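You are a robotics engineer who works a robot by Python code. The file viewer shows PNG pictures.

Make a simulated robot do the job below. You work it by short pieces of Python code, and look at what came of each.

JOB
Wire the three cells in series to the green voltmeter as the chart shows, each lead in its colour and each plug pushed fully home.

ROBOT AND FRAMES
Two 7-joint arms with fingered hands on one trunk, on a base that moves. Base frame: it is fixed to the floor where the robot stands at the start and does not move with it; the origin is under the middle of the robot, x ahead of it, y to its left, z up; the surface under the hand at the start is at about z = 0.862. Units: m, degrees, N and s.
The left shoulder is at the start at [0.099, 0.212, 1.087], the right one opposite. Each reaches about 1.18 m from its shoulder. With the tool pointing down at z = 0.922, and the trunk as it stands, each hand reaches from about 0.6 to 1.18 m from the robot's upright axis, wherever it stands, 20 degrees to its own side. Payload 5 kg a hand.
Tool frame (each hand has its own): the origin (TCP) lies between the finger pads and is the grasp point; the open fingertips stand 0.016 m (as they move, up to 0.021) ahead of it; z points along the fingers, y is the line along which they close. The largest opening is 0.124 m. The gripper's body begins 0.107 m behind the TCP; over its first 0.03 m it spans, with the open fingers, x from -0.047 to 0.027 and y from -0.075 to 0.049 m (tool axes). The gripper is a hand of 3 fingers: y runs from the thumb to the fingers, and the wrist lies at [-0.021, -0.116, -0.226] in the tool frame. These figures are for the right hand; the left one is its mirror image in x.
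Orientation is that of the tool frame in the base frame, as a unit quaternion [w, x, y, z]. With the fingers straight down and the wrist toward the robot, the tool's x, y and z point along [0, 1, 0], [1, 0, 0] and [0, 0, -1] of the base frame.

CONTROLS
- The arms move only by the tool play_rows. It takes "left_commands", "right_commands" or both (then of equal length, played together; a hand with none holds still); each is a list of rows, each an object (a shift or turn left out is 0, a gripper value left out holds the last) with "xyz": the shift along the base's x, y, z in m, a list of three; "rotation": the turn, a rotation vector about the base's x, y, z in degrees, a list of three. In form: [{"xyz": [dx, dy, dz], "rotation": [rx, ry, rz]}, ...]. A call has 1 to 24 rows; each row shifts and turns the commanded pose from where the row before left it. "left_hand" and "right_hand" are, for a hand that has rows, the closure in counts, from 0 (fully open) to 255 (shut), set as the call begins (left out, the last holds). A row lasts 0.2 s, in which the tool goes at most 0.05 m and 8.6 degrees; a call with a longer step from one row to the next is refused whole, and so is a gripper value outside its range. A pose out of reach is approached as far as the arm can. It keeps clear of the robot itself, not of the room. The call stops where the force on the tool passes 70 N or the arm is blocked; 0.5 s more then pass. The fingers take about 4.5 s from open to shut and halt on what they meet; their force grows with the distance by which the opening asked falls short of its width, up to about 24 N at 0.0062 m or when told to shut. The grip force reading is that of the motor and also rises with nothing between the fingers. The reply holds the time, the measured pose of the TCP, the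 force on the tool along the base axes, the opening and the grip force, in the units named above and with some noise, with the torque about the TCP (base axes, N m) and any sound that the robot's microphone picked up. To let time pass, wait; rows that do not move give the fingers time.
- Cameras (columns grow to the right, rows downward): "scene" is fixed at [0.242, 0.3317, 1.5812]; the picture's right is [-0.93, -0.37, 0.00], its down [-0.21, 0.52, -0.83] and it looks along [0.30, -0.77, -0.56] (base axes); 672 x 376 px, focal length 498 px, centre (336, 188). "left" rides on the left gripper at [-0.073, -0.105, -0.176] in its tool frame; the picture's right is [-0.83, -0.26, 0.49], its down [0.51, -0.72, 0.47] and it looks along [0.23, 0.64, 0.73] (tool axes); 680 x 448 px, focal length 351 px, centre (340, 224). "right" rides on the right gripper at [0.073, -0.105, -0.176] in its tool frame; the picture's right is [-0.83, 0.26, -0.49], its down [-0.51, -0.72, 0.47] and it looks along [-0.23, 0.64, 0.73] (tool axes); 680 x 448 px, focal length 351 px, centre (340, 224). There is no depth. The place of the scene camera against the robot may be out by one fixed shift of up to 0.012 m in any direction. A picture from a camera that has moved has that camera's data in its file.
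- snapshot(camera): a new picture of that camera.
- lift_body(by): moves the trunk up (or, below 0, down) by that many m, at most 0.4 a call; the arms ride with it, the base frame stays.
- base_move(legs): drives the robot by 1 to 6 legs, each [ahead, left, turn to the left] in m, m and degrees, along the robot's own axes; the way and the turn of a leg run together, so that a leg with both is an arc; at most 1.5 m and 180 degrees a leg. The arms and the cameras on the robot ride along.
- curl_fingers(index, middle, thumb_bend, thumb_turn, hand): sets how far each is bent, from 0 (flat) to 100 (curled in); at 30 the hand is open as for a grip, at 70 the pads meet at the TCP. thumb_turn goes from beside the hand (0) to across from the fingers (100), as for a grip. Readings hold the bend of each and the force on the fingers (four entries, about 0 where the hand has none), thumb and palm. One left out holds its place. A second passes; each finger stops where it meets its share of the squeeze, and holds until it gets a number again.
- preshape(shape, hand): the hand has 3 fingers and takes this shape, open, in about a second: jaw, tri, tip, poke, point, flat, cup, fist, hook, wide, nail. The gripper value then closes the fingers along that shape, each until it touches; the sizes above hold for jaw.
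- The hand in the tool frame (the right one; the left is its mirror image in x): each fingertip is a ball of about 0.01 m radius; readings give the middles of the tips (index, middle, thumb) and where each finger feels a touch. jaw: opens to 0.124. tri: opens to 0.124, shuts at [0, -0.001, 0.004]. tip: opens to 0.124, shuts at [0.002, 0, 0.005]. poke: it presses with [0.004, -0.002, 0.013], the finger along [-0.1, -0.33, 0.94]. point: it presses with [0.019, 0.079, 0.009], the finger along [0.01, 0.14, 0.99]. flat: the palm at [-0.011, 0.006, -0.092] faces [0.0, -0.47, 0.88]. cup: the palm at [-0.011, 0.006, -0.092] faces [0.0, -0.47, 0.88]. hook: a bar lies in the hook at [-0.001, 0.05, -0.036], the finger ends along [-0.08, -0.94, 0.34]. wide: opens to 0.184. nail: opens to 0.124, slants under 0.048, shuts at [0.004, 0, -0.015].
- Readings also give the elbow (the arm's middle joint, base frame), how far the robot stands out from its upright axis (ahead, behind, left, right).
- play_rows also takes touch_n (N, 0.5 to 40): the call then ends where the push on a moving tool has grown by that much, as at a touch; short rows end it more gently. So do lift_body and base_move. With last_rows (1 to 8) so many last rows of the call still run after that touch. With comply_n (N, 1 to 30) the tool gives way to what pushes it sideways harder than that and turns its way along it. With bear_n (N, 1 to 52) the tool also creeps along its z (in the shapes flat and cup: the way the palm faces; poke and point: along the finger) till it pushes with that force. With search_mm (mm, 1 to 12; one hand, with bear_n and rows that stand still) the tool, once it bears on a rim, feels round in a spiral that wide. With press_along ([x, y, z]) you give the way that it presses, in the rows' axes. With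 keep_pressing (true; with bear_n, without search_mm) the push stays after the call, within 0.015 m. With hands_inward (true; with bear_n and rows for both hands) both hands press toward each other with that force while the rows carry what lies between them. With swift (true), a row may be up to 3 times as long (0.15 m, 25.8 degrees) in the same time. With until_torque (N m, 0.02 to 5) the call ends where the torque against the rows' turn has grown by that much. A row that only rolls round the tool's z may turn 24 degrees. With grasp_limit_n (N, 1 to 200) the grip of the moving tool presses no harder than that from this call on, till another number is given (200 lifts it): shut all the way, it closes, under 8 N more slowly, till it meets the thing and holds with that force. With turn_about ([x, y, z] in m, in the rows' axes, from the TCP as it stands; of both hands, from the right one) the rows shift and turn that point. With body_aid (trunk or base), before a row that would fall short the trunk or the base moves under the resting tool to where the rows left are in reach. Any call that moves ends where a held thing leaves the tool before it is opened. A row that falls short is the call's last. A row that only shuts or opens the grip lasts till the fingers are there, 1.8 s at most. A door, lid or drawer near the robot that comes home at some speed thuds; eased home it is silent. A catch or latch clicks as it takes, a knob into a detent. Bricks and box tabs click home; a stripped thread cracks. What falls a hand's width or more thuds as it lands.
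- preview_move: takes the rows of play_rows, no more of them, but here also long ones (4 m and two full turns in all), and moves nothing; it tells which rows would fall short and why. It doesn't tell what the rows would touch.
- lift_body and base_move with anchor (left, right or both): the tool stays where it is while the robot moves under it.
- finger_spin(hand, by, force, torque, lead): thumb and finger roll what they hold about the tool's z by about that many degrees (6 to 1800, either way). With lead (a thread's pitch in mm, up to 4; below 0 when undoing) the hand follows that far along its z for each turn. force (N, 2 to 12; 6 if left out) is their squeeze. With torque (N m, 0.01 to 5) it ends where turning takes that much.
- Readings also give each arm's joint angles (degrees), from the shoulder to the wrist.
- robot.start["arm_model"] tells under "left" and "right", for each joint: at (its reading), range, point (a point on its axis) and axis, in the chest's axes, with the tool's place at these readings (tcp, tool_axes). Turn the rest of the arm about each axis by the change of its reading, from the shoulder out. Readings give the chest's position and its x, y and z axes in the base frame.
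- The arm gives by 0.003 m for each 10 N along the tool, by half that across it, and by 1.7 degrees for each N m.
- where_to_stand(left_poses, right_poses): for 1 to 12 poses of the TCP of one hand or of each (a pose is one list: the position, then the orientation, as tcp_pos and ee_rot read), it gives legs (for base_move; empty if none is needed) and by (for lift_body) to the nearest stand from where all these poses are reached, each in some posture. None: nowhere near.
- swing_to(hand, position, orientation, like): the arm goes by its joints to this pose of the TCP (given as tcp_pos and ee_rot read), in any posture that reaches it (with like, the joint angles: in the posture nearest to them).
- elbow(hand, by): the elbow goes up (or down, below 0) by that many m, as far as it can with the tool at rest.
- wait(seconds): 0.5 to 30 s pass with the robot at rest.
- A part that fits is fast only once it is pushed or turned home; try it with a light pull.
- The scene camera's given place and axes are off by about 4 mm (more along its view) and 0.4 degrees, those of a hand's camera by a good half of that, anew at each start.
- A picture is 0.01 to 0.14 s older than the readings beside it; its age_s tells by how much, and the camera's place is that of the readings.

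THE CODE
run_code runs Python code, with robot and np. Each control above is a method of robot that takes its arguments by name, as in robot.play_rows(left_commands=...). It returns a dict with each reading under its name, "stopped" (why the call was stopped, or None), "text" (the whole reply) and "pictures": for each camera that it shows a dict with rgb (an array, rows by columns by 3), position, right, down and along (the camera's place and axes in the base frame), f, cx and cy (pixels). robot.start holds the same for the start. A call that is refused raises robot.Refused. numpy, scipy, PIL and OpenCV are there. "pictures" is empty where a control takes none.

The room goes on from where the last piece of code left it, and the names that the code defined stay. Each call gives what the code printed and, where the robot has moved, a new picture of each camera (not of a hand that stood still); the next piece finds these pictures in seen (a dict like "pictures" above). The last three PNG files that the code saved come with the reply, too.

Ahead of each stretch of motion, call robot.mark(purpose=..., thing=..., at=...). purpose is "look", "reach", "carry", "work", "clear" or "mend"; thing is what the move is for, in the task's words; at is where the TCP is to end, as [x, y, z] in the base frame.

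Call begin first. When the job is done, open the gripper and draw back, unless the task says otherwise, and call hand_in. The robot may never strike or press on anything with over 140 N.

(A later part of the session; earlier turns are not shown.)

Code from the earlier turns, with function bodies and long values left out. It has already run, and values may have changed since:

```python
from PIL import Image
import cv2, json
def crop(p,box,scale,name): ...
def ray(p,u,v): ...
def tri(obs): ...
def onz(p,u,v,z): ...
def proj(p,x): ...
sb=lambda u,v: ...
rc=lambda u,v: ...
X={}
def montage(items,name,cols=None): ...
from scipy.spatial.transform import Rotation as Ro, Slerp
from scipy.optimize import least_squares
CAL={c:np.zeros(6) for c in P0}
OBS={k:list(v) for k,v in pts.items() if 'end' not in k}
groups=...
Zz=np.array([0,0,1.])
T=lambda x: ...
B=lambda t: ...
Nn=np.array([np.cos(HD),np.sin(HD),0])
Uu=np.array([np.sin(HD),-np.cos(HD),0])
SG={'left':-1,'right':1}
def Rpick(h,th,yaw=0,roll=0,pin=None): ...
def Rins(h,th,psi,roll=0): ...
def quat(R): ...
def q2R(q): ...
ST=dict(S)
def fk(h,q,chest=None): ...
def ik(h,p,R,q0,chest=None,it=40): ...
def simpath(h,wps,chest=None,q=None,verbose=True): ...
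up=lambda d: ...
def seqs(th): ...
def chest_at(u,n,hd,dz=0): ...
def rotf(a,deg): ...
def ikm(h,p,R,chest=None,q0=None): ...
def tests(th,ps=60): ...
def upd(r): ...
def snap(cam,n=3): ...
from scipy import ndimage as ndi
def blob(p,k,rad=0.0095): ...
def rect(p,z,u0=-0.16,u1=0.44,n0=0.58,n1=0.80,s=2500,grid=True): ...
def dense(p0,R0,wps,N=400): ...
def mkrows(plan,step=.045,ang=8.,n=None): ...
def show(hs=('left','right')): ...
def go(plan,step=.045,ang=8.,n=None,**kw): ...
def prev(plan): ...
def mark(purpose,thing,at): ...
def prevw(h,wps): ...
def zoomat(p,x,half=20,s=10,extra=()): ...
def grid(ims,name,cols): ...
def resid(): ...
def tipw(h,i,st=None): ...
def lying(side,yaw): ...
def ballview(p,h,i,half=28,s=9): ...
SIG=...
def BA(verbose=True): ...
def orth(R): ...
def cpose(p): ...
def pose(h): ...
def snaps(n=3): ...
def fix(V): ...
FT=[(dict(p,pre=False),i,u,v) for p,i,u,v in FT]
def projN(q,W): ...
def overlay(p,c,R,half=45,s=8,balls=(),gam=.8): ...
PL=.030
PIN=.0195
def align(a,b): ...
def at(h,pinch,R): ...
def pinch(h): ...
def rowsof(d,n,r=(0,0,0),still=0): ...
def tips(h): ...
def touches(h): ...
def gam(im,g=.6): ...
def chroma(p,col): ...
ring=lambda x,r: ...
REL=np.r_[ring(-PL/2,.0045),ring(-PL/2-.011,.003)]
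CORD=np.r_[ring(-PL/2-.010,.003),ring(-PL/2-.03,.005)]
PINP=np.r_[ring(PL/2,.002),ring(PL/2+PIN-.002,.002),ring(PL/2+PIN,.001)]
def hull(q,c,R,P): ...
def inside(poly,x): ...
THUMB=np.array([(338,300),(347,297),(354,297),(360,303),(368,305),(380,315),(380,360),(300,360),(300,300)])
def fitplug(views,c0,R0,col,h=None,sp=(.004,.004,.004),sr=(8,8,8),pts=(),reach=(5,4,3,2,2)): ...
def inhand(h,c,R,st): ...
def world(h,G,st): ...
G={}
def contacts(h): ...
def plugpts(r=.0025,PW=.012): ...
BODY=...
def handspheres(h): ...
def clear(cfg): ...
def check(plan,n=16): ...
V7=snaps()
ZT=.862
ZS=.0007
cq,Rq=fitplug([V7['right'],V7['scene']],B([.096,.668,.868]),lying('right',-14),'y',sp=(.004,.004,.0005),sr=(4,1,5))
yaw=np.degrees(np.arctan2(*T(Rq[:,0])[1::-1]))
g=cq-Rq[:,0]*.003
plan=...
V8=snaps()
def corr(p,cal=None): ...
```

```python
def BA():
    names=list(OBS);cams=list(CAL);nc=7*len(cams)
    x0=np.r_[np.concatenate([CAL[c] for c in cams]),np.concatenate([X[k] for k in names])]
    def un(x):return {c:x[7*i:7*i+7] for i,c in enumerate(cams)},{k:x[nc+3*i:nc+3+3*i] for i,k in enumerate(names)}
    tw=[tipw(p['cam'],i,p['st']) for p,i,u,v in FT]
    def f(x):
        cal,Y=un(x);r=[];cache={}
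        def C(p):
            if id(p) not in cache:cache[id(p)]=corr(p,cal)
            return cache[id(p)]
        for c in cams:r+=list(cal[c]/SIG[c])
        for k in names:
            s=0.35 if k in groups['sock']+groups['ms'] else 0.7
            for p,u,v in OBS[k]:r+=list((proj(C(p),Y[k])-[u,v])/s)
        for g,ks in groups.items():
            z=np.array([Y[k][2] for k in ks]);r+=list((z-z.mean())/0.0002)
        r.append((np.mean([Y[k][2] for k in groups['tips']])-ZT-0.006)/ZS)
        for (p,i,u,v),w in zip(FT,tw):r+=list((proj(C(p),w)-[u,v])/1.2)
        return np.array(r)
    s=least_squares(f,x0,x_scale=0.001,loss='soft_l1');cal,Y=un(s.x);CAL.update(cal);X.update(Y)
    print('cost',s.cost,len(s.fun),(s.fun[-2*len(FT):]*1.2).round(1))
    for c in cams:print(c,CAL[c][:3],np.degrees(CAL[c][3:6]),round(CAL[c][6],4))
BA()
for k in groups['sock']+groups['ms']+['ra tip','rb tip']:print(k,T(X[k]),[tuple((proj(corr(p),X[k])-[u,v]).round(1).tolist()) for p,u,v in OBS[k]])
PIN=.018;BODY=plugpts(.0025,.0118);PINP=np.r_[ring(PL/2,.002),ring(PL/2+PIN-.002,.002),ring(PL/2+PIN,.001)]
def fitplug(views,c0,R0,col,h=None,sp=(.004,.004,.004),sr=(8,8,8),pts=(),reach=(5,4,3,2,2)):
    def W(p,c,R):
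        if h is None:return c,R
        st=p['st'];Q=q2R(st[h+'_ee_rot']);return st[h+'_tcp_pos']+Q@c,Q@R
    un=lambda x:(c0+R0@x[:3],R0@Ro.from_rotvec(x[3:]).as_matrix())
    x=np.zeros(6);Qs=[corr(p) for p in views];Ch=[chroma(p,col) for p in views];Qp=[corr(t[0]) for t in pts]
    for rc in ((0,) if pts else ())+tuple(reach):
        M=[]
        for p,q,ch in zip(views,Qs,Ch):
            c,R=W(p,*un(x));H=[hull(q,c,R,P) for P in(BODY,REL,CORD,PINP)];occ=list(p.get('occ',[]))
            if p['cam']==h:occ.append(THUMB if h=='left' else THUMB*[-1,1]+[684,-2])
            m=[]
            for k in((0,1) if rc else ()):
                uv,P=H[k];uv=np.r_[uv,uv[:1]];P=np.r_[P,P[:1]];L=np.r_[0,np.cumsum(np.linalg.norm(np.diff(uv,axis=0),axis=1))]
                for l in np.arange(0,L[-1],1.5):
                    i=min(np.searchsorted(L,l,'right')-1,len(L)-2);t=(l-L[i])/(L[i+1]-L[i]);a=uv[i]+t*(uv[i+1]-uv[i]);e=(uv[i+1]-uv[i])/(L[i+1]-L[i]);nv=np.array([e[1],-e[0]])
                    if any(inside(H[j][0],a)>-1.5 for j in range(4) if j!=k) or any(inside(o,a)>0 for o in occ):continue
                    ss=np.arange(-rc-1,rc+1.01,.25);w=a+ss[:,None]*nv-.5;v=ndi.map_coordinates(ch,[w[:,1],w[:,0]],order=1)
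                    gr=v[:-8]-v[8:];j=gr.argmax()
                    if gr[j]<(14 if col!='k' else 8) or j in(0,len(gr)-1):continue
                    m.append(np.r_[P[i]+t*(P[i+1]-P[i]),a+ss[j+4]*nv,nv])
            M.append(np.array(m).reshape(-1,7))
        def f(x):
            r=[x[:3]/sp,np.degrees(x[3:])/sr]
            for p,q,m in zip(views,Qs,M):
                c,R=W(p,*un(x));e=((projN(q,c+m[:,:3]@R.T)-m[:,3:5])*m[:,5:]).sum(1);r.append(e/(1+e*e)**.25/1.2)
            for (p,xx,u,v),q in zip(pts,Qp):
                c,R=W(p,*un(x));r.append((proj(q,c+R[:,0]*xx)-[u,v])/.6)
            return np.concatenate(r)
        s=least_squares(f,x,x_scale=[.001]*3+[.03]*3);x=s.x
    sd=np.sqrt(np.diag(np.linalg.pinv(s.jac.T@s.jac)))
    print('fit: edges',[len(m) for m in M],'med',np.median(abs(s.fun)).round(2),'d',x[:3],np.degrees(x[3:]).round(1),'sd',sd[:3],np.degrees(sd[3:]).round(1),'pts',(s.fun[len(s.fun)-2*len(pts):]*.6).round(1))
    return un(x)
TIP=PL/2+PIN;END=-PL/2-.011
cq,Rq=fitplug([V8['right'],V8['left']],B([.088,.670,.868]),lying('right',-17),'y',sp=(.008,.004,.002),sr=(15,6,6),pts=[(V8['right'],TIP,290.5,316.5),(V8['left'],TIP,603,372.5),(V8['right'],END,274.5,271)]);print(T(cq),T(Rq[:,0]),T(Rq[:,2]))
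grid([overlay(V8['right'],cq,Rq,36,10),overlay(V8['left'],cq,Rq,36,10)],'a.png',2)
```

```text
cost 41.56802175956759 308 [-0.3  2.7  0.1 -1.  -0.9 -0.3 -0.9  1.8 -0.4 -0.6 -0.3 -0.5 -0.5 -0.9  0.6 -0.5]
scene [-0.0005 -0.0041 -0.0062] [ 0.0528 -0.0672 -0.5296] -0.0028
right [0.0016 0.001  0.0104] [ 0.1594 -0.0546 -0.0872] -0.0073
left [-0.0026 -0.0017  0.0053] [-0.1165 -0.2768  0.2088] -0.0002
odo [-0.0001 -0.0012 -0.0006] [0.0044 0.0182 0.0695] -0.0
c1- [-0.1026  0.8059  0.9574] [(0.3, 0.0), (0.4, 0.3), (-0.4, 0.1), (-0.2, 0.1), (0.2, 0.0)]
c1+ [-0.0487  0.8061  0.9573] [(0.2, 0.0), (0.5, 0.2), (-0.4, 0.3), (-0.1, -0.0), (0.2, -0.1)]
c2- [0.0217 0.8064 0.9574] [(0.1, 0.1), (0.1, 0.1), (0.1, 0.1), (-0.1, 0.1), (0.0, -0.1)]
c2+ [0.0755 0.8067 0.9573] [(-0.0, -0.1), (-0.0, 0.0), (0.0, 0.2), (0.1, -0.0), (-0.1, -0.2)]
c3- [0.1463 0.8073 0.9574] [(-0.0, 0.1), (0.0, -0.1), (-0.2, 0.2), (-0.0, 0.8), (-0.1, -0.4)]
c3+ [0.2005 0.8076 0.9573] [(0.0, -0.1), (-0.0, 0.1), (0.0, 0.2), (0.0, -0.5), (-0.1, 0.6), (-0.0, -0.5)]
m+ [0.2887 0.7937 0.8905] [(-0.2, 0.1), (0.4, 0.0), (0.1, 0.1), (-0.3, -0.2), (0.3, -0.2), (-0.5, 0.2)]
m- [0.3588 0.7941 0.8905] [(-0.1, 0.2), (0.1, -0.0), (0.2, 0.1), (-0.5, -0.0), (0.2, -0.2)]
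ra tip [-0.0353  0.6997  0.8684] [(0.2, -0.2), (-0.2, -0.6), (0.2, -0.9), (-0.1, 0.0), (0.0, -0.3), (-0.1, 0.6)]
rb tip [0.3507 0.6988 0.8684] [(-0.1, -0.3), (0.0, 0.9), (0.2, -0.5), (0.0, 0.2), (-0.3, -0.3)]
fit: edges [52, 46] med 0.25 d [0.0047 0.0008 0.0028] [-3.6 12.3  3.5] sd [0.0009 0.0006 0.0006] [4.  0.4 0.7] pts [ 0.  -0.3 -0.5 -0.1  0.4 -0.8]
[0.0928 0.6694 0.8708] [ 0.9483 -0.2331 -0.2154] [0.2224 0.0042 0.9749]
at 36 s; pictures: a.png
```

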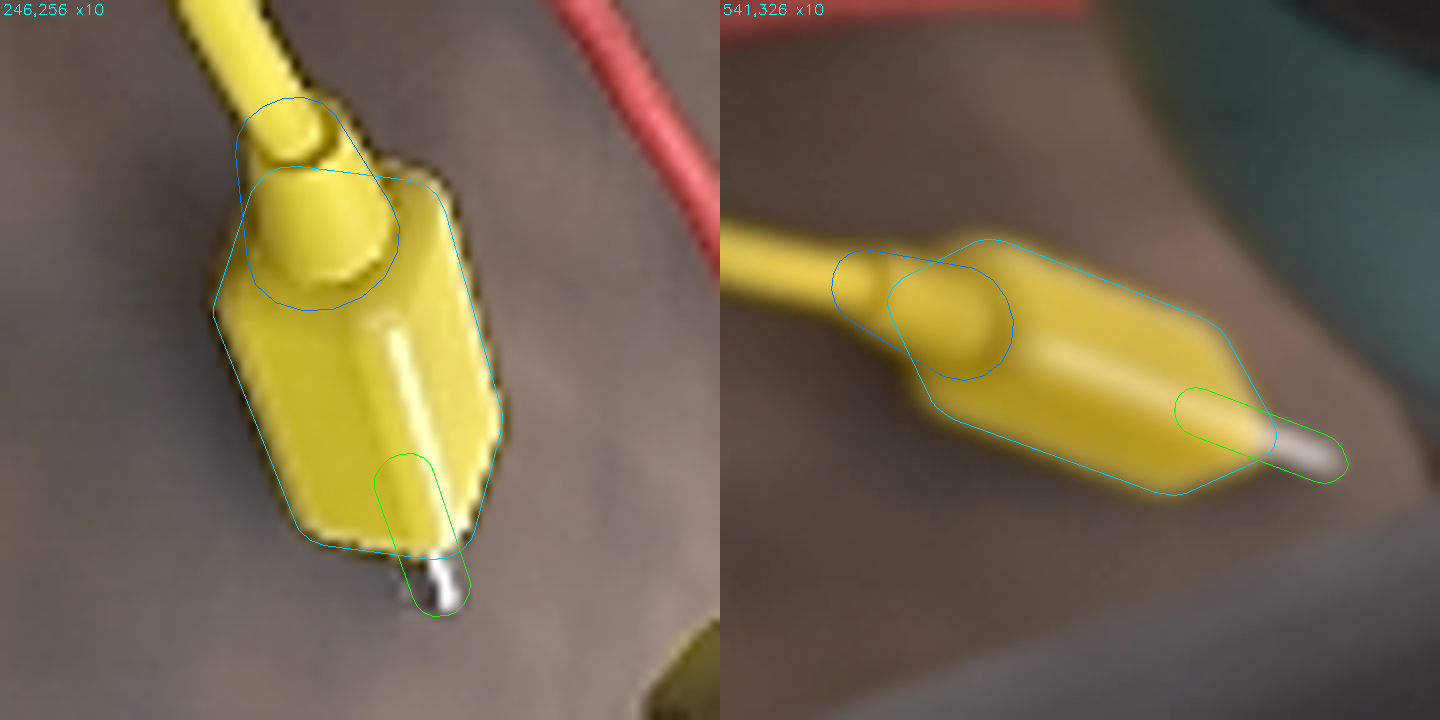

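```python
for c_ in('left','right'):SIG[c_][2]=.005;SIG[c_][6]=.002
yaw=np.degrees(np.arctan2(*T(Rq[:,0])[1::-1]));g=cq-Rq[:,0]*.004;g[2]=ZT+.0125
Rg=Rpick('right',41,yaw,-2)
plan={'right':[at('right',g+up(.014),Rg),at('right',g-up(.0005),Rg)]};check(plan,4)
go(plan,step=.006,touch_n=2.5)
V9=snaps();print(tips('right'))
cq,Rq=fitplug([V9['right']],cq,Rq,'y',sp=(.002,.002,.002),sr=(8,4,4));print(T(cq),T(Rq[:,0]),T(Rq[:,2]))
bl=[(tipw('right',i,V9['right']['st']),.009) for i in(0,2)]
grid([overlay(V9['right'],cq,Rq,50,7,bl),overlay(V9['left'],cq,Rq,50,7,bl)],'a.png',2)
```

```text
ik err 0.000 {'left': [103, 50, -60, 93, 86, -46, 50], 'right': [142, 10, -116, 83, 67, -104, 75]}
[(0.014, 'r.idx', 'table', 1.0), (0.027, 'l.idx', 'lid1', 0.0), (0.033, 'l.idx', 'jar1', 0.0), (0.033, 'l.th', 'r.cam', 0.0), (0.037, 'r.idx', 'lid2', 0.25), (0.042, 'r.idx', 'jar2', 0.25)] (0.033, 'l.th', 'r.cam', 0.0)
t 38.4 stopped: None
right tcp [0.0894 0.6702 0.8778] F [ 0.3 -0.6  0.1] w 0.0215 gf 0.1 [0.0, 0.0, 0.0, 0.0, 0.1, 0.0] 
  tips [[0.0022, 0.0202, 0.0053], [-0.0134, -0.0041, -0.0559], [-0.0002, -0.0218, 0.0039]] q [140.7, 10.8, -115.3, 83.0, 65.2, -105.0, 74.8] elbow [0.32 0.42 1.2 ]
['left_touch: [[-0.0024, 0.0087, 0.0049], -, [-0.0011, -0.0045, 0.0039]]', "right joints allow a turn about the tool's z of: [40.0, -150.0]"]
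right 7 rows; off [0.0002 0.0005 0.0005] [ 0.1  0.  -0.2]
[array([0.0944, 0.6907, 0.8744]), array([0.0842, 0.6498, 0.8754])]
fit: edges [43] med 0.2 d [-0.0002  0.001   0.0006] [ 1.   0.4 -0.6] sd [0.0016 0.001  0.0004] [3.4 1.  2.7] pts []
[0.093  0.6704 0.8714] [ 0.9443 -0.2425 -0.2224] [ 0.2259 -0.0138  0.9741]
at 38 s; pictures: scene, right, a.png
```

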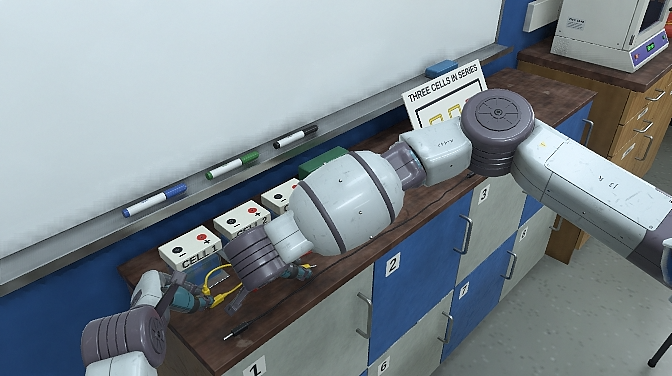

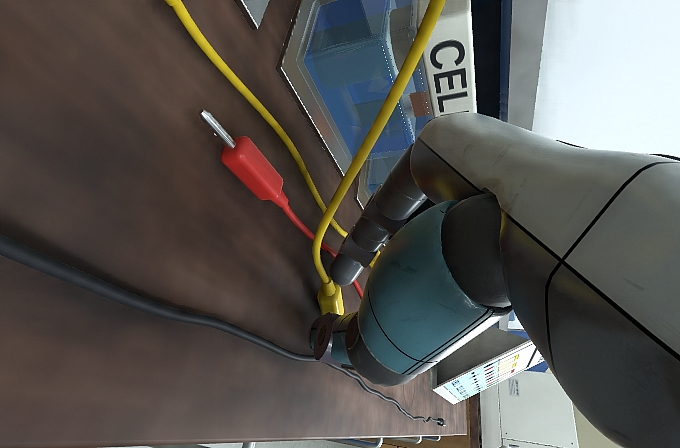

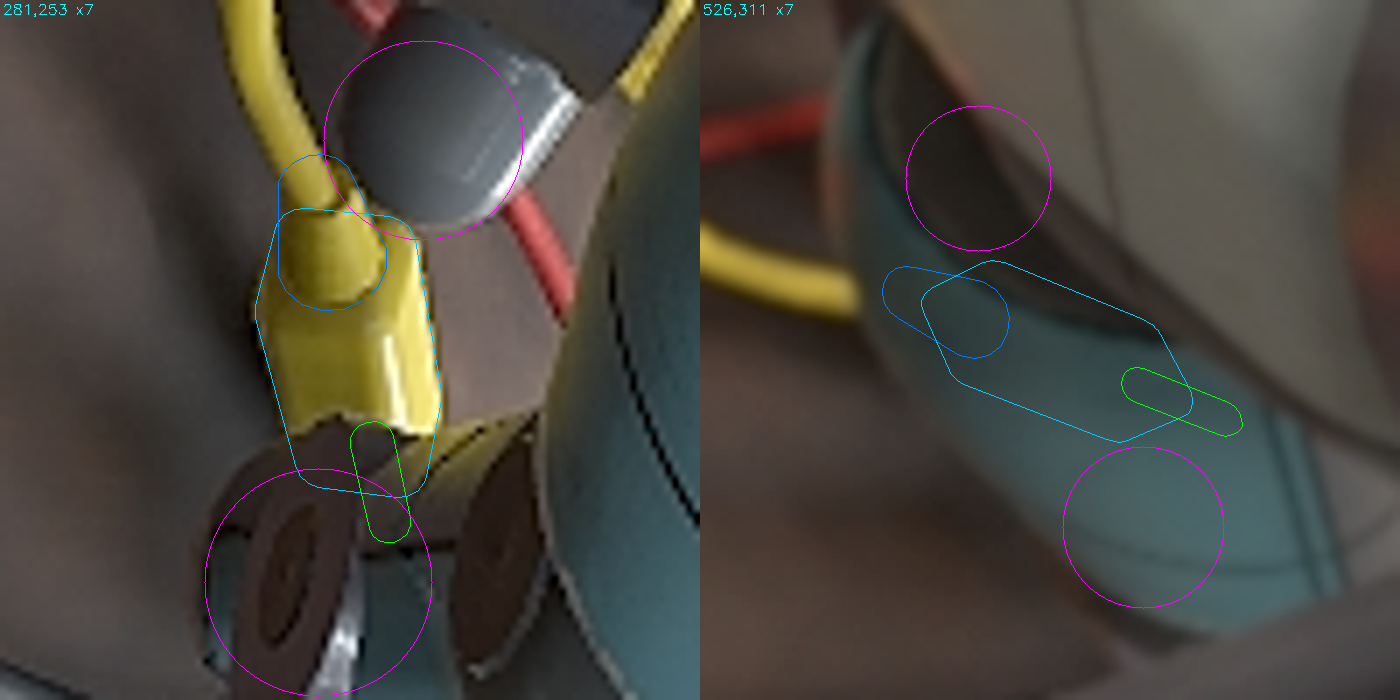

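```python
upd(robot.play_rows(right_commands=rowsof(up(-.0007),1,still=4),right_hand=255,grasp_limit_n=200));show(['right'])
mark('carry','right plug of the front yellow lead',X['c3-']+up(.05))
upd(robot.play_rows(right_commands=rowsof(up(.02)-Uu*.005,3)));show()
V10=snaps()
G0=inhand('right',cq,Rq,V9['right']['st'])
G['right']=fitplug([V10['right']],*G0,'y','right',sp=(.001,.002,.002),sr=(8,6,4));contacts('right')
grid([overlay(V10['right'],*world('right',G['right'],V10['right']['st']),40,9),overlay(V10['scene'],*world('right',G['right'],V10['right']['st']),40,9)],'a.png',2)
```

```text
t 40.3 stopped: None
right tcp [0.0903 0.6708 0.8803] F [ 2.7 -1.   6.8] w 0.0043 gf 23.7 [29.7, 0.0, 0.0, 0.1, 22.9, 0.1] 
  tips [[0.0048, 0.0114, 0.0059], [-0.0126, -0.0045, -0.0687], [-0.0015, -0.013, 0.0034]] q [140.7, 10.8, -115.3, 83.1, 65.1, -105.2, 74.9] elbow [0.32 0.42 1.2 ]
['left_mean force: [-0.26, 0.15, -0.48]', 'left_touch: [[-0.002, 0.0081, 0.0051], -, [-0.0006, -0.0041, 0.0035]]', 'right_mean force: [-0.49, -1.06, 4.35]', 'right_touch: [[0.0034, 0.0077, 0.008], -, [0.0002, -0.0061, 0.0043]]', "right joints allow a turn about the tool's z of: [40.0, -150.0]"]
t 41.4 stopped: None
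left tcp [-0.122   0.7012  0.9186] F [-0.2 -1.  -0.6] w 0.0055 gf 10.5 [10.5, 0.0, 0.0, 0.0, 10.5, 0.0] 
  tips [[-0.0029, 0.0144, 0.0066], [0.0133, -0.0017, -0.0713], [-0.0009, -0.0125, 0.0028]] q [102.9, 50.0, -60.5, 92.6, 86.2, -45.8, 50.0] elbow [-0.49  0.19  0.98]
right tcp [0.083  0.6703 0.8981] F [-0.5 -0.8  0.4] w 0.0051 gf 10.5 [10.8, 0.1, 0.1, 0.0, 10.9, 0.1] 
  tips [[0.0037, 0.0129, 0.0062], [-0.0131, -0.0026, -0.0724], [0.0017, -0.0144, 0.0026]] q [141.6, 10.6, -114.1, 82.8, 65.7, -106.1, 73.8] elbow [0.32 0.42 1.2 ]
['left_touch: [[-0.0016, 0.0084, 0.0057], -, [-0.0005, -0.0041, 0.004]]', 'right_touch: [[0.0024, 0.0047, 0.0048], -, [0.0014, -0.0074, 0.0044]]', "right joints allow a turn about the tool's z of: [50.0, -150.0]"]
fit: edges [25] med 0.21 d [-0.0005  0.0028 -0.0006] [ 0.  -1.  -2.3] sd [0.0009 0.001  0.0005] [4.3 2.2 3.6] pts []
 contact in plug frame [-0.0043  0.0014  0.0024]
 contact in plug frame [-0.0037 -0.0107  0.0025]
 axis in tool [-0.6065 -0.0334  0.7943] centre [0.0016 0.0029 0.0096]
at 42 s; pictures: scene, right, a.png
```

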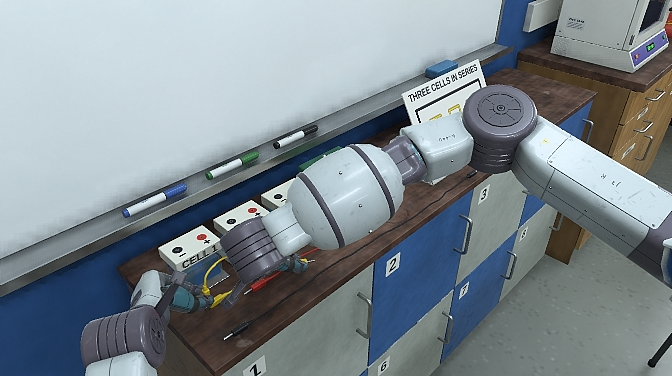

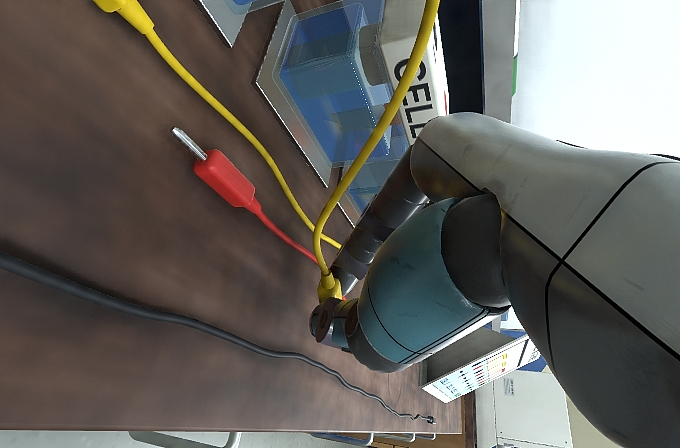

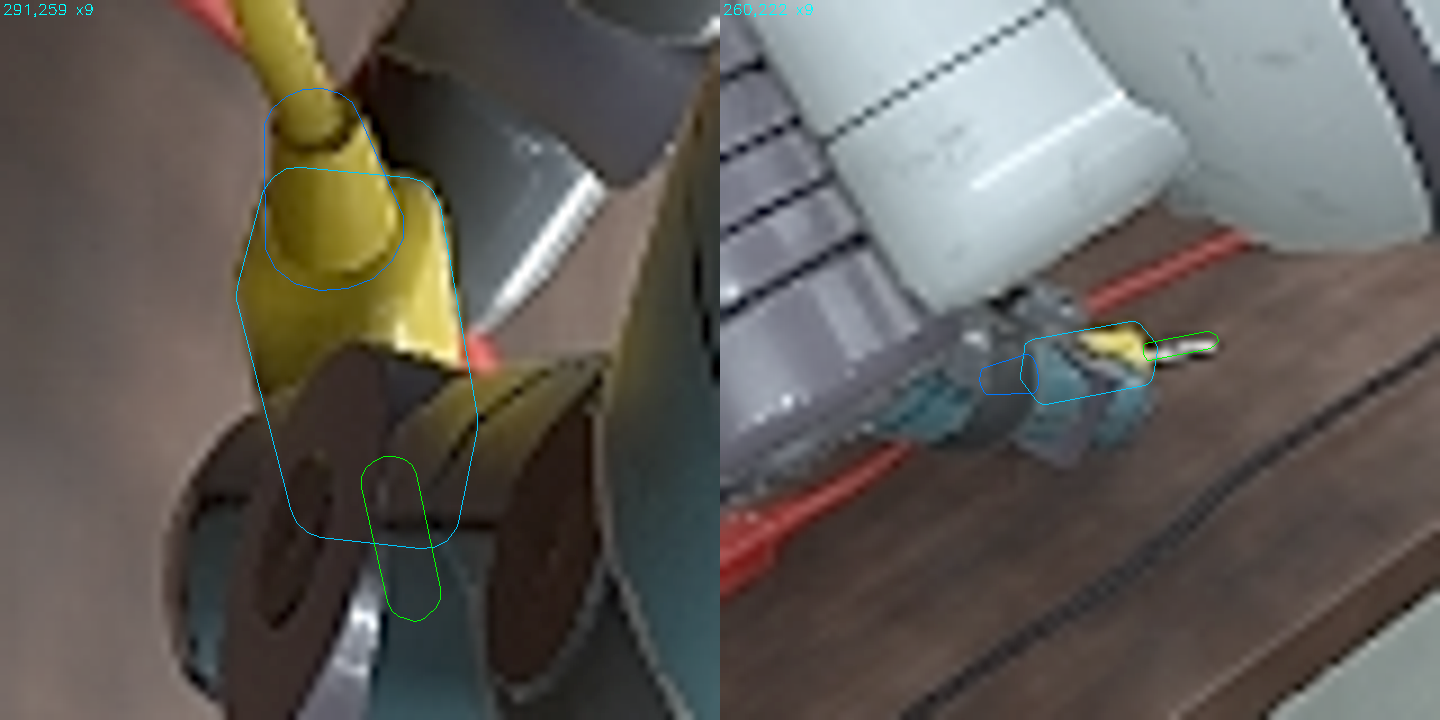

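```python
def inspose(h,tip,psi):
    c,Rg=G[h];a=Rg[:,0];th=np.degrees(np.arctan2(a[2],abs(a[0])))
    R=Rins(h,th,psi);R=align(R@a,-Zz)@R
    return (np.array(tip)-R@(c+a*TIP),R)
def between(A,Bq,s,dp=(0,0,0)):
    return (A[0]*(1-s)+Bq[0]*s+B(dp),Slerp([0,1],Ro.from_matrix([A[1],Bq[1]]))(s).as_matrix())
eL=inspose('left',X['c2+']+up(.014),27);eR=inspose('right',X['c3-']+up(.014),22)
plan={'left':[between(pose('left'),eL,.5,(-.01,-.035,.035)),eL],'right':[between(pose('right'),eR,.5,(0,-.04,.04)),eR]}
check(plan,12);prev(plan)
```

```text
ik err 0.000 {'left': [115, 27, -66, 87, 51, -60, 99], 'right': [132, 45, -89, 93, 59, -55, 97]}
[(0.026, 'l.idx', 'lid1', 0.08), (0.033, 'l.idx', 'jar1', 0.0), (0.033, 'r.idx', 'table', 0.0), (0.035, 'l.idx', 'lid2', 0.67), (0.036, 'l.th', 'r.cam', 0.0), (0.037, 'r.idx', 'lid3', 0.75)] (0.036, 'l.th', 'r.cam', 0.0)
every row is in reach
left fingertips at the last pose, as now bent (base frame): [[0.725, -0.377, 1.008], [0.708, -0.31, 1.048], [0.699, -0.376, 1.01]]
right fingertips at the last pose, as now bent (base frame): [[0.693, -0.457, 1.008], [0.639, -0.488, 1.06], [0.672, -0.44, 1.009]]
at 42 s; pictures: scene
```

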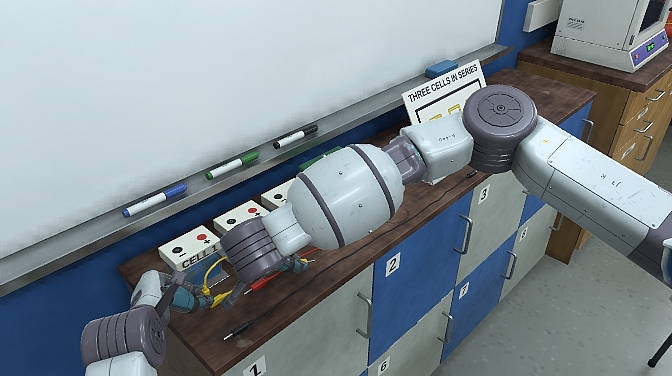

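```python
plan={'left':[between(pose('left'),eL,.5,(-.01,-.035,.043)),eL],'right':[between(pose('right'),eR,.5,(0,-.04,.045)),eR]}
mark('carry','yellow lead to cell 2 plus and cell 3 minus',eL[0])
go(plan,step=.035,ang=7,grasp_limit_n=200)
V11=snaps()
def four(V,name='a.png'):
    ims=[]
    for h in SG:
        if G.get(h) is None:continue
        for cam in (h,'right' if h=='left' else 'left','scene'):
            ims.append(overlay(V[cam],*world(h,G[h],V[cam]['st']),*((30,9) if cam!=('right' if h=='left' else 'left') else (54,5))))
    grid(ims,name,3)
four(V11)
```

```text
t 45.3 stopped: None
left tcp [0.0656 0.7991 1.0099] F [ 0.  -0.1 -0.3] w 0.0057 gf 11.6 [11.4, 0.0, 0.0, 0.1, 11.4, 0.0] 
  tips [[-0.0029, 0.0144, 0.0066], [0.0133, -0.0017, -0.0713], [-0.0013, -0.0132, 0.0026]] q [115.7, 27.6, -66.3, 86.9, 51.2, -60.3, 99.6] elbow [-0.35  0.33  1.02]
right tcp [0.1522 0.8031 1.0109] F [-1.  -0.3 -0.4] w 0.0048 gf 10.8 [11.4, 0.0, 0.0, 0.1, 11.3, 0.1] 
  tips [[0.0037, 0.0129, 0.0062], [-0.0131, -0.0026, -0.0724], [0.0011, -0.0148, 0.004]] q [134.4, 45.1, -91.5, 92.6, 60.0, -54.3, 98.2] elbow [0.58 0.34 1.14]
['left_touch: [[-0.0026, 0.0067, 0.0049], -, [-0.0012, -0.0049, 0.0038]]', 'right_touch: [[0.0037, 0.0047, 0.0053], -, [0.0019, -0.007, 0.0043]]', "left joints allow a turn about the tool's z of: [50.0, -130.0]", "right joints allow a turn about the tool's z of: [130.0, -40.0]"]
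left 16 rows; off [-0.001   0.0008  0.    ] [ 0.2 -0.2  0.1]
right 16 rows; off [ 0.0001  0.0014 -0.0016] [ 0. -0. -0.]
at 46 s; pictures: scene, right, left, a.png
```

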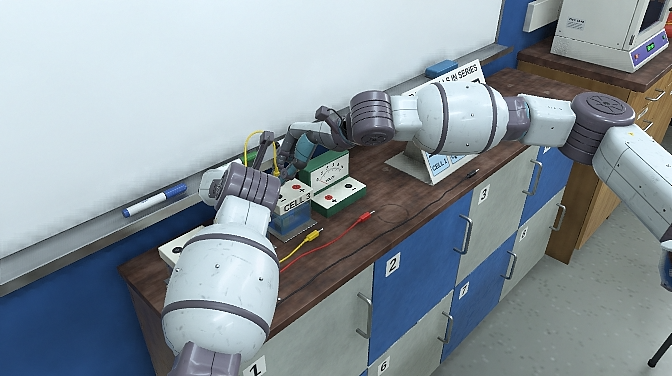

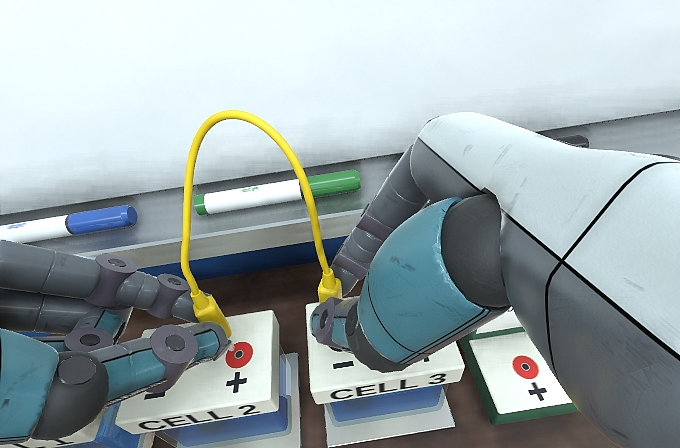

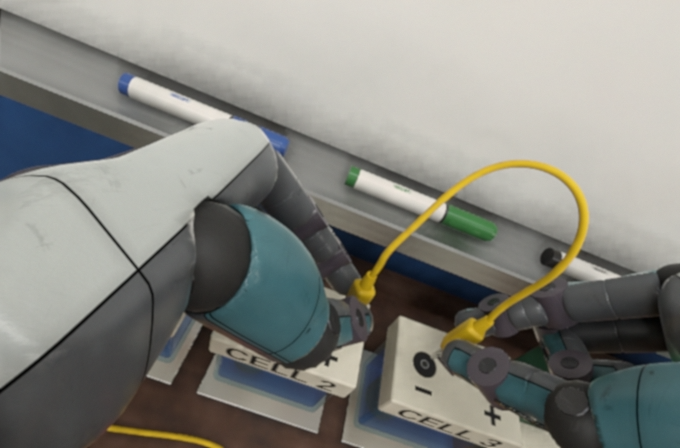

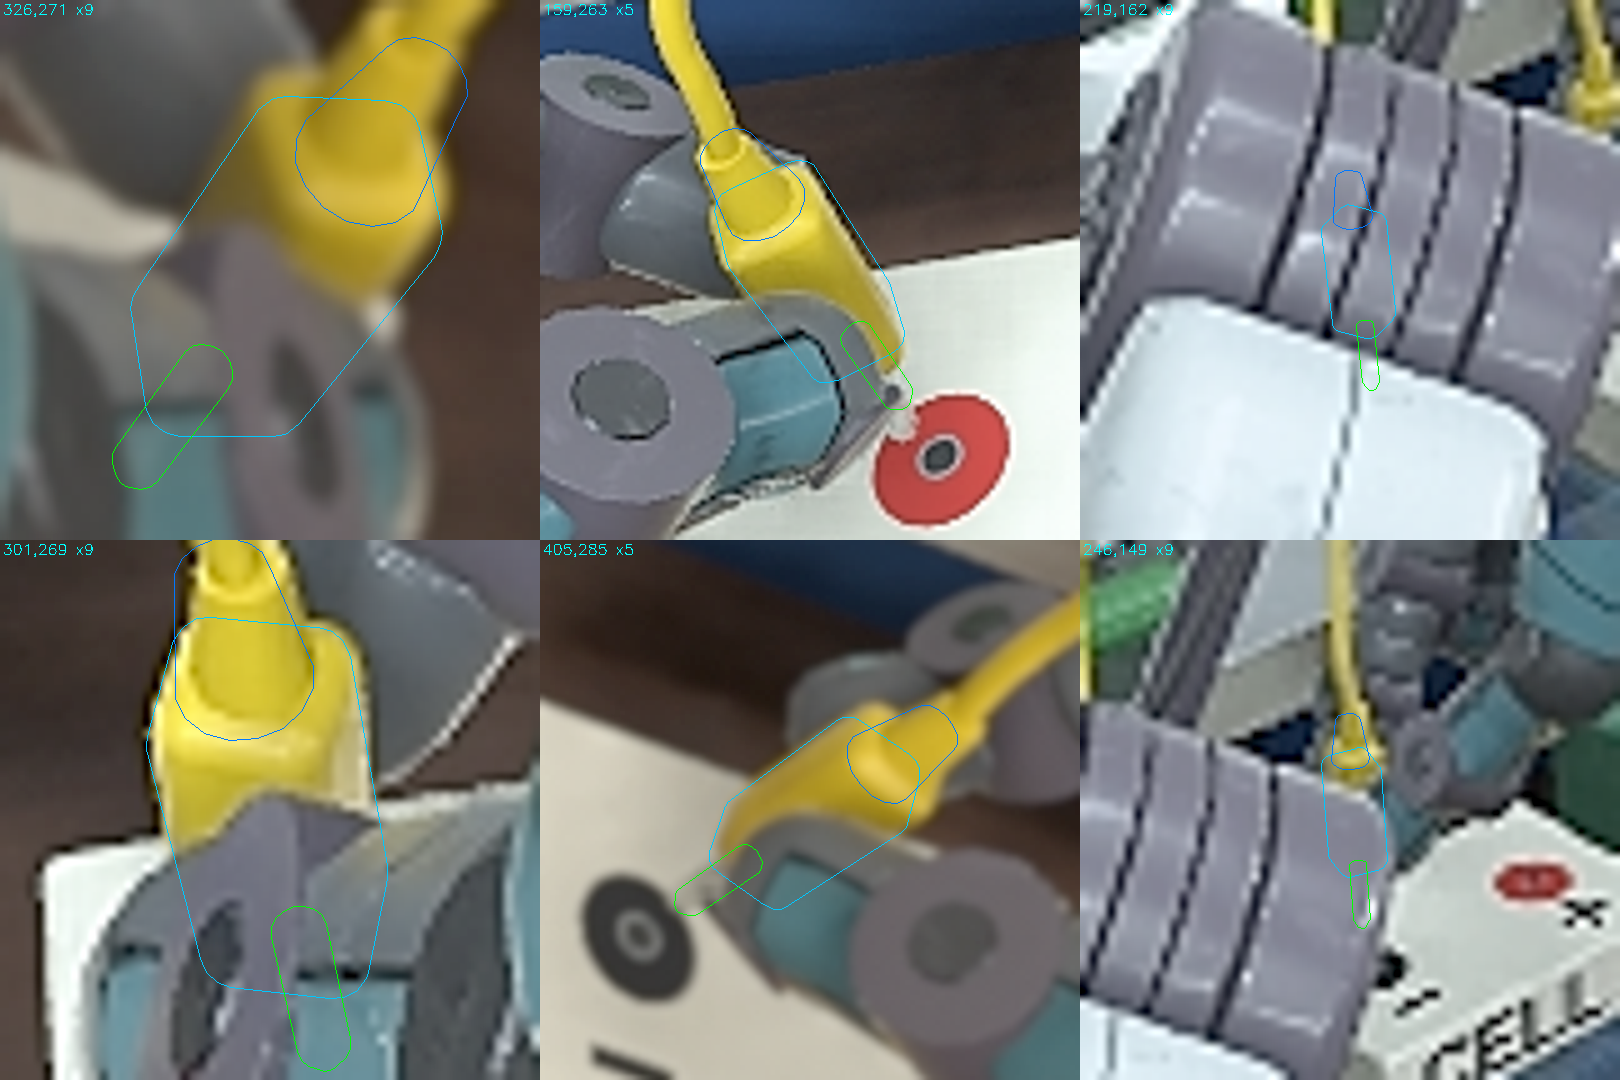

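```python
for cam,k,uv in(('right','c2+',(159+(940-540)/5,263+457/5)),('right','m+',None),('left','c3-',None)):
    b=np.array(uv) if uv else blob(V11[cam],k);print(cam,k,b,b-proj(corr(V11[cam]),X[k]));OBS[k].append((V11[cam],*b))
BA()
for k in groups['sock']+groups['ms']:print(k,T(X[k]),[tuple((proj(corr(p),X[k])-[u,v]).round(1).tolist()) for p,u,v in OBS[k]])
REL=np.r_[ring(-PL/2,.0041),ring(-PL/2-.011,.0026)]
V11['right']['occ']=[[(195,321),(212,320),(222,326),(229,340),(215,365),(190,350)]]
V11['left']['occ']=[[(440,352),(448,341),(458,338),(478,343),(480,375),(440,375)]]
G['left']=fitplug([V11['left'],V11['right']],*G['left'],'y','left',sp=(.002,.002,.002),sr=(8,6,4),pts=[(V11['right'],TIP,232.2,349.4)]);contacts('left')
G['right']=fitplug([V11['left'],V11['right']],*G['right'],'y','right',sp=(.002,.002,.002),sr=(8,6,4),pts=[(V11['left'],TIP,433.4,358.4)]);contacts('right')
def tipnow(h,k):
    p,R=pose(h);t=p+R@(G[h][0]+G[h][1][:,0]*TIP);print(h,'tip - socket',T(t-X[k]),'axis',T(R@G[h][1][:,0]));return t
tipnow('left','c2+');tipnow('right','c3-')
four(V11)
```

```text
right c2+ [239.  354.4] [0.5694 0.1256]
right m+ [525.7242 367.5375] [0.3844 1.9699]
left c3- [424.7784 364.7963] [ 0.2502 -1.3845]
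cost 44.168729301477896 314 [-0.   2.7  0.3 -1.  -0.7 -0.3 -0.8  1.8 -0.2 -0.3 -0.1 -0.2 -0.3 -0.6  0.9 -0.2]
scene [-0.0002 -0.004  -0.0067] [ 0.0454 -0.0992 -0.5072] -0.0016
right [0.0021 0.0011 0.0094] [ 0.227  -0.1919 -0.09  ] -0.0018
left [-0.0027 -0.0017  0.0054] [-0.1011 -0.2852  0.2378] 0.0002
odo [ 0.0002 -0.0008 -0.0006] [0.0046 0.0199 0.0066] -0.0
c1- [-0.1026  0.8061  0.9572] [(0.2, 0.0), (0.4, 0.3), (-0.5, 0.2), (-0.1, 0.1), (0.2, -0.1)]
c1+ [-0.0488  0.8063  0.9571] [(0.2, 0.0), (0.5, 0.2), (-0.6, 0.3), (-0.0, 0.0), (0.2, -0.1)]
c2- [0.0216 0.8066 0.9572] [(0.2, 0.1), (0.0, 0.0), (0.2, 0.1), (-0.1, 0.1), (0.0, -0.2)]
c2+ [0.0756 0.807  0.957 ] [(0.1, -0.1), (0.1, 0.1), (0.3, 0.1), (0.1, -0.1), (-0.1, -0.3), (-0.2, 0.1)]
c3- [0.1461 0.8078 0.9572] [(-0.1, 0.0), (0.2, -0.2), (-0.1, -0.0), (0.0, 0.6), (-0.4, -0.8), (-0.1, 0.8)]
c3+ [0.2002 0.8077 0.9571] [(0.0, -0.1), (-0.1, 0.0), (0.1, 0.2), (0.1, -0.4), (-0.0, 0.6), (-0.1, -0.6)]
m+ [0.2882 0.7935 0.8904] [(-0.1, 0.2), (0.2, 0.1), (0.1, 0.3), (-0.4, -0.2), (0.1, -0.1), (-0.5, 0.5), (0.0, -0.7)]
m- [0.3583 0.7942 0.8903] [(-0.1, 0.2), (0.2, 0.0), (0.1, 0.1), (-0.5, -0.1), (0.2, -0.1)]
fit: edges [21, 49] med 0.19 d [0.0007 0.0005 0.0008] [-2.6 -0.2  5.7] sd [0.0005 0.0002 0.0001] [2.4 0.4 0.8] pts [-0.1 -0. ]
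 contact in plug frame [-0.0043 -0.0045  0.0053]
 contact in plug frame [-0.0038  0.0072  0.0063]
 axis in tool [ 0.7567 -0.0109  0.6537] centre [-0.0027  0.0018  0.0114]
fit: edges [46, 29] med 0.25 d [-0.003  -0.0001  0.0001] [-1.1  2.4 -3.5] sd [0.0004 0.0003 0.0001] [2.7 0.5 0.8] pts [-0.1 -0.3]
 contact in plug frame [-0.0019  0.0015  0.0009]
 contact in plug frame [-0.0005 -0.0103  0.0018]
 axis in tool [-0.5752 -0.0975  0.8122] centre [0.0033 0.003  0.0072]
left tip - socket [ 0.     -0.0028  0.0135] axis [ 0.0384 -0.089  -0.9953]
right tip - socket [-0.0017 -0.0007  0.0156] axis [-0.0572 -0.0454 -0.9973]
at 46 s; pictures: a.png
```

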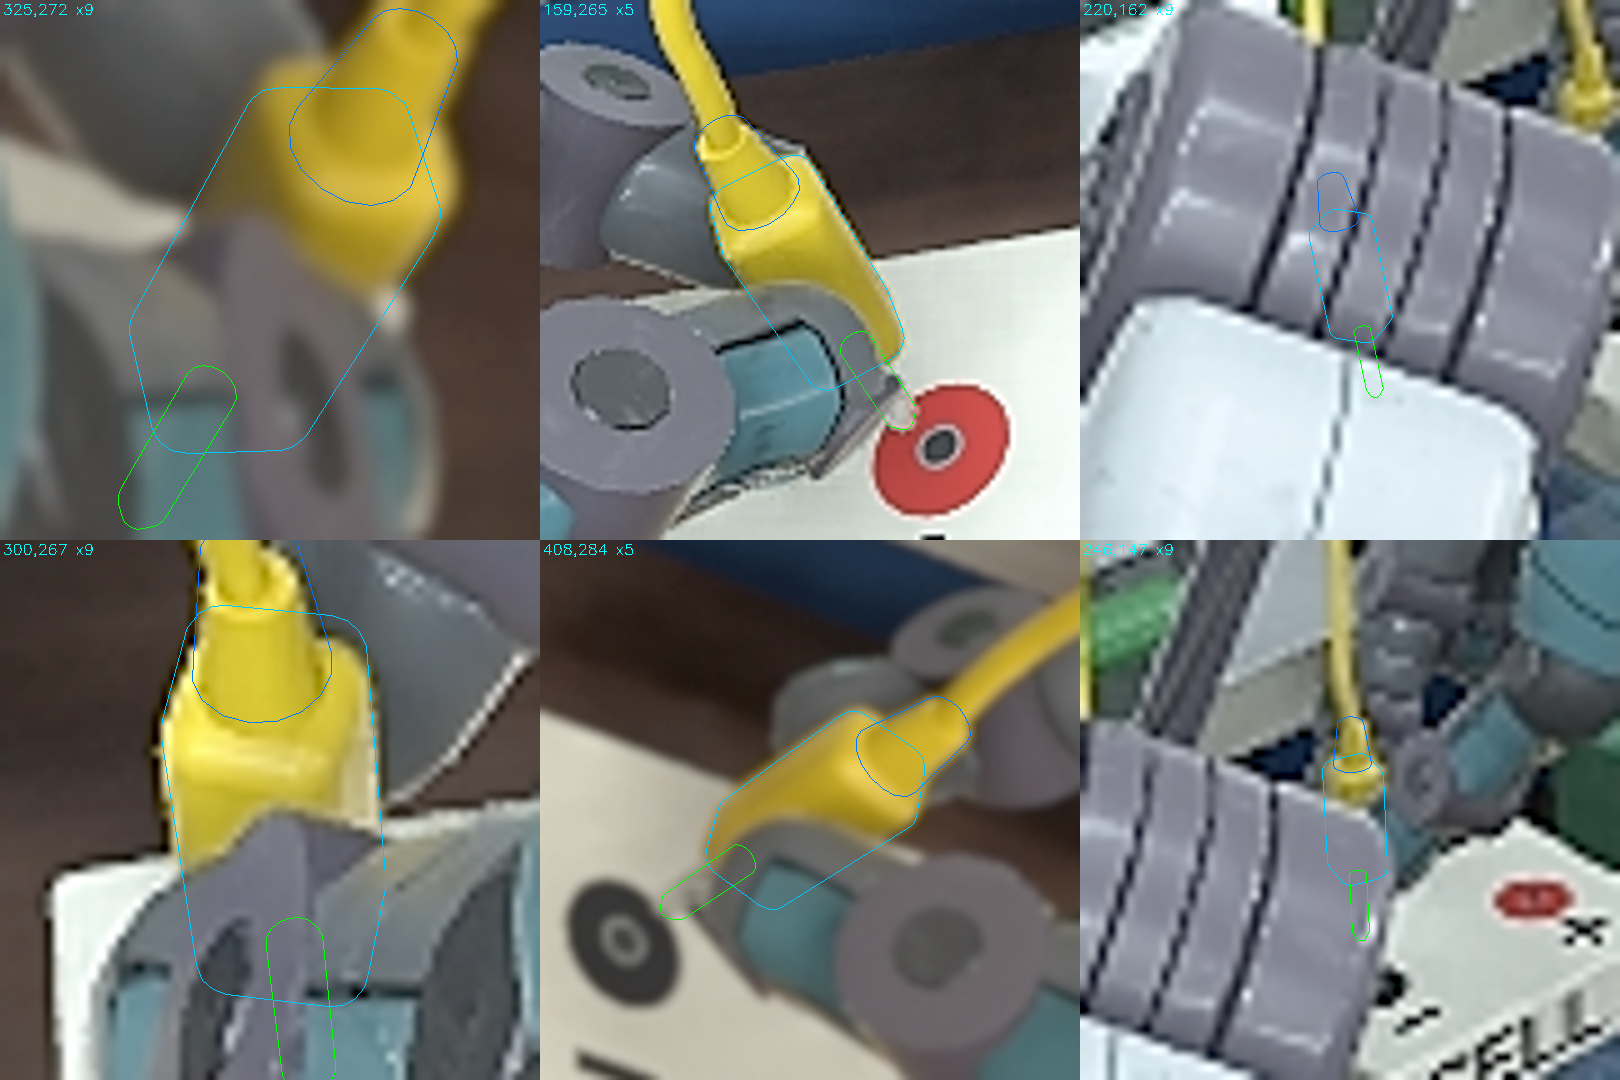

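```python
END=-PL/2-.010;REL=np.r_[ring(-PL/2,.0041),ring(END,.0026)]
def fitplug(views,c0,R0,col,h=None,sp=(.004,.004,.004),sr=(8,8,8),pts=(),reach=(5,4,3,2,2),sh=1.5):
    def W(p,c,R):
        if h is None:return c,R
        st=p['st'];Q=q2R(st[h+'_ee_rot']);return st[h+'_tcp_pos']+Q@c,Q@R
    un=lambda x:(c0+R0@x[:3],R0@Ro.from_rotvec(x[3:6]).as_matrix())
    nv_=len(views);x=np.zeros(6+2*nv_);Q0=[corr(p) for p in views];Ch=[chroma(p,col) for p in views];ix={id(p):i for i,p in enumerate(views)}
    QS=lambda x:[dict(q,cx=q['cx']+x[6+2*i],cy=q['cy']+x[7+2*i]) for i,q in enumerate(Q0)]
    for rc in ((0,) if pts else ())+tuple(reach):
        M=[]
        for p,q,ch in zip(views,QS(x),Ch):
            c,R=W(p,*un(x));H=[hull(q,c,R,P) for P in(BODY,REL,CORD,PINP)];occ=list(p.get('occ',[]))
            if p['cam']==h:occ.append(THUMB if h=='left' else THUMB*[-1,1]+[684,-2])
            m=[]
            for k in((0,1) if rc else ()):
                uv,P=H[k];uv=np.r_[uv,uv[:1]];P=np.r_[P,P[:1]];L=np.r_[0,np.cumsum(np.linalg.norm(np.diff(uv,axis=0),axis=1))]
                for l in np.arange(0,L[-1],1.5):
                    i=min(np.searchsorted(L,l,'right')-1,len(L)-2);t=(l-L[i])/(L[i+1]-L[i]);a=uv[i]+t*(uv[i+1]-uv[i]);e=(uv[i+1]-uv[i])/(L[i+1]-L[i]);nv=np.array([e[1],-e[0]])
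                    if any(inside(H[j][0],a)>-1.5 for j in range(4) if j!=k) or any(inside(o,a)>0 for o in occ):continue
                    ss=np.arange(-rc-1,rc+1.01,.25);w=a+ss[:,None]*nv-.5;v=ndi.map_coordinates(ch,[w[:,1],w[:,0]],order=1)
                    gr=v[:-8]-v[8:];j=gr.argmax()
                    if gr[j]<(14 if col!='k' else 8) or j in(0,len(gr)-1):continue
                    m.append(np.r_[P[i]+t*(P[i+1]-P[i]),a+ss[j+4]*nv,nv])
            M.append(np.array(m).reshape(-1,7))
        def f(x):
            r=[x[:3]/sp,np.degrees(x[3:6])/sr,x[6:]/sh];Qs=QS(x)
            for p,q,m in zip(views,Qs,M):
                c,R=W(p,*un(x));e=((projN(q,c+m[:,:3]@R.T)-m[:,3:5])*m[:,5:]).sum(1);r.append(e/(1+e*e)**.25/1.2)
            for p,xx,u,v in pts:
                c,R=W(p,*un(x));r.append((proj(Qs[ix[id(p)]],c+R[:,0]*xx)-[u,v])/.6)
            return np.concatenate(r)
        s=least_squares(f,x,x_scale=[.001]*3+[.03]*3+[1]*2*nv_);x=s.x
    sd=np.sqrt(np.diag(np.linalg.pinv(s.jac.T@s.jac)))
    print('fit: edges',[len(m) for m in M],'med',np.median(abs(s.fun)).round(2),'d',x[:3],np.degrees(x[3:6]).round(1),'sd',sd[:3],np.degrees(sd[3:6]).round(1),'shift',x[6:].round(1),'pts',(s.fun[len(s.fun)-2*len(pts):]*.6).round(1))
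    return un(x)
G['left']=fitplug([V11['left'],V11['right']],*G['left'],'y','left',sp=(.002,.002,.002),sr=(8,6,6),pts=[(V11['right'],TIP,232.2,349.4),(V11['right'],END,195.4,293),(V11['left'],END,371.8,275.4)]);contacts('left')
G['right']=fitplug([V11['left'],V11['right']],*G['right'],'y','right',sp=(.003,.003,.002),sr=(8,6,6),pts=[(V11['left'],TIP,433.4,358.4),(V11['left'],END,489,320.4),(V11['right'],END,326.9,271.8)]);contacts('right')
tipnow('left','c2+');tipnow('right','c3-')
print(T(pose('left')[0]-ST['left_tcp_pos']),T(pose('right')[0]-ST['right_tcp_pos']))
```

```text
fit: edges [32, 49] med 0.19 d [-0.0007 -0.0004 -0.0003] [-0.4  0.1  0.2] sd [0.001  0.0009 0.0006] [2.3 0.4 0.7] shift [ 0.8 -1.3 -0.1  1.3] pts [-0.   0.1  0.2 -0.  -0.1  0.1]
 contact in plug frame [-0.0036 -0.0041  0.0056]
 contact in plug frame [-0.0031  0.0075  0.0067]
 axis in tool [ 0.7558 -0.015   0.6546] centre [-0.0034  0.0022  0.0113]
fit: edges [47, 30] med 0.21 d [-0.0006 -0.0013 -0.    ] [ 1.  -0.1 -0.1] sd [0.0011 0.001  0.0006] [2.7 0.5 0.7] shift [ 0.1 -1.3  0.5  1.3] pts [-0.  -0.3 -0.3  0.   0.7  0.1]
 contact in plug frame [-0.0013  0.0028  0.0009]
 contact in plug frame [ 0.     -0.0089  0.002 ]
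 axis in tool [-0.5772 -0.0984  0.8106] centre [0.0036 0.0017 0.0065]
left tip - socket [ 0.0003 -0.0024  0.0142] axis [ 0.0413 -0.0921 -0.9949]
right tip - socket [-0.002  -0.002   0.0163] axis [-0.0551 -0.0472 -0.9974]
[ 0.0001  0.0021 -0.0008] [-0.0006  0.     -0.0016]
at 46 s; pictures: none, as the robot has not moved
```

```python
plan={'left':[inspose('left',X['c2+']+up(.003),27)],'right':[inspose('right',X['c3-']+up(.003),22)]}
go(plan,step=.005,ang=3)
V12=snaps()
def sockview(V,h,k,cam,half=25,s=14):
    p=V[cam];c,R=world(h,G[h],p['st']);q=corr(p);im=zoomat(p,X[k],half,s);o=proj(q,X[k]).astype(int)-half
    for P,col in((BODY,(0,200,255)),(PINP,(0,255,0))):
        uv=(hull(q,c,R,P)[0]-o)*s;cv2.polylines(im,[uv.round().astype(np.int32)],True,col,1)
    for d,col in((Uu,(255,255,0)),(Nn,(0,255,255)),(Zz,(255,0,255))):
        a=(proj(q,X[k]+d*.005)-proj(q,X[k]))*s;cv2.line(im,(90,2*half*s-90),(int(90+a[0]),int(2*half*s-90+a[1])),col,2)
    return im
tipnow('left','c2+');tipnow('right','c3-')
grid([sockview(V12,'left','c2+','right'),sockview(V12,'right','c3-','left')],'a.png',2)
```

```text
t 47.0 stopped: None
left tcp [0.0679 0.7989 0.9993] F [-0.1  0.7  0.3] w 0.0057 gf 10.8 [11.4, 0.0, 0.0, 0.0, 11.4, 0.1] 
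  tips [[-0.0029, 0.0144, 0.0066], [0.0133, -0.0017, -0.0713], [-0.0013, -0.0132, 0.0026]] q [114.1, 28.4, -67.2, 89.8, 44.1, -58.2, 101.4] elbow [-0.36  0.32  1.01]
right tcp [0.1531 0.804  0.997 ] F [ 0.1 -0.4 -0.3] w 0.0049 gf 10.9 [11.2, 0.1, 0.0, 0.1, 11.3, 0.0] 
  tips [[0.0037, 0.0129, 0.0062], [-0.0131, -0.0026, -0.0724], [0.0011, -0.0148, 0.004]] q [133.7, 45.0, -92.4, 94.2, 54.4, -54.8, 99.9] elbow [0.58 0.34 1.13]
['left_touch: [[-0.0022, 0.0078, 0.0052], -, [-0.0009, -0.0033, 0.0042]]', 'right_touch: [[0.0032, 0.005, 0.0052], -, [0.0014, -0.0072, 0.0038]]', "left joints allow a turn about the tool's z of: [50.0, -120.0]", "right joints allow a turn about the tool's z of: [120.0, -40.0]"]
left 4 rows; off [-0.0005 -0.0012  0.0008] [-0.3  0.1 -0. ]
right 4 rows; off [-0.0002  0.0003  0.0016] [-0.1 -0.   0. ]
left tip - socket [-0.0006 -0.0014  0.0039] axis [-0.0016 -0.0057 -1.    ]
right tip - socket [-0.0004  0.0002  0.0047] axis [ 0.0004 -0.0013 -1.    ]
at 47 s; pictures: scene, right, left, a.png
```

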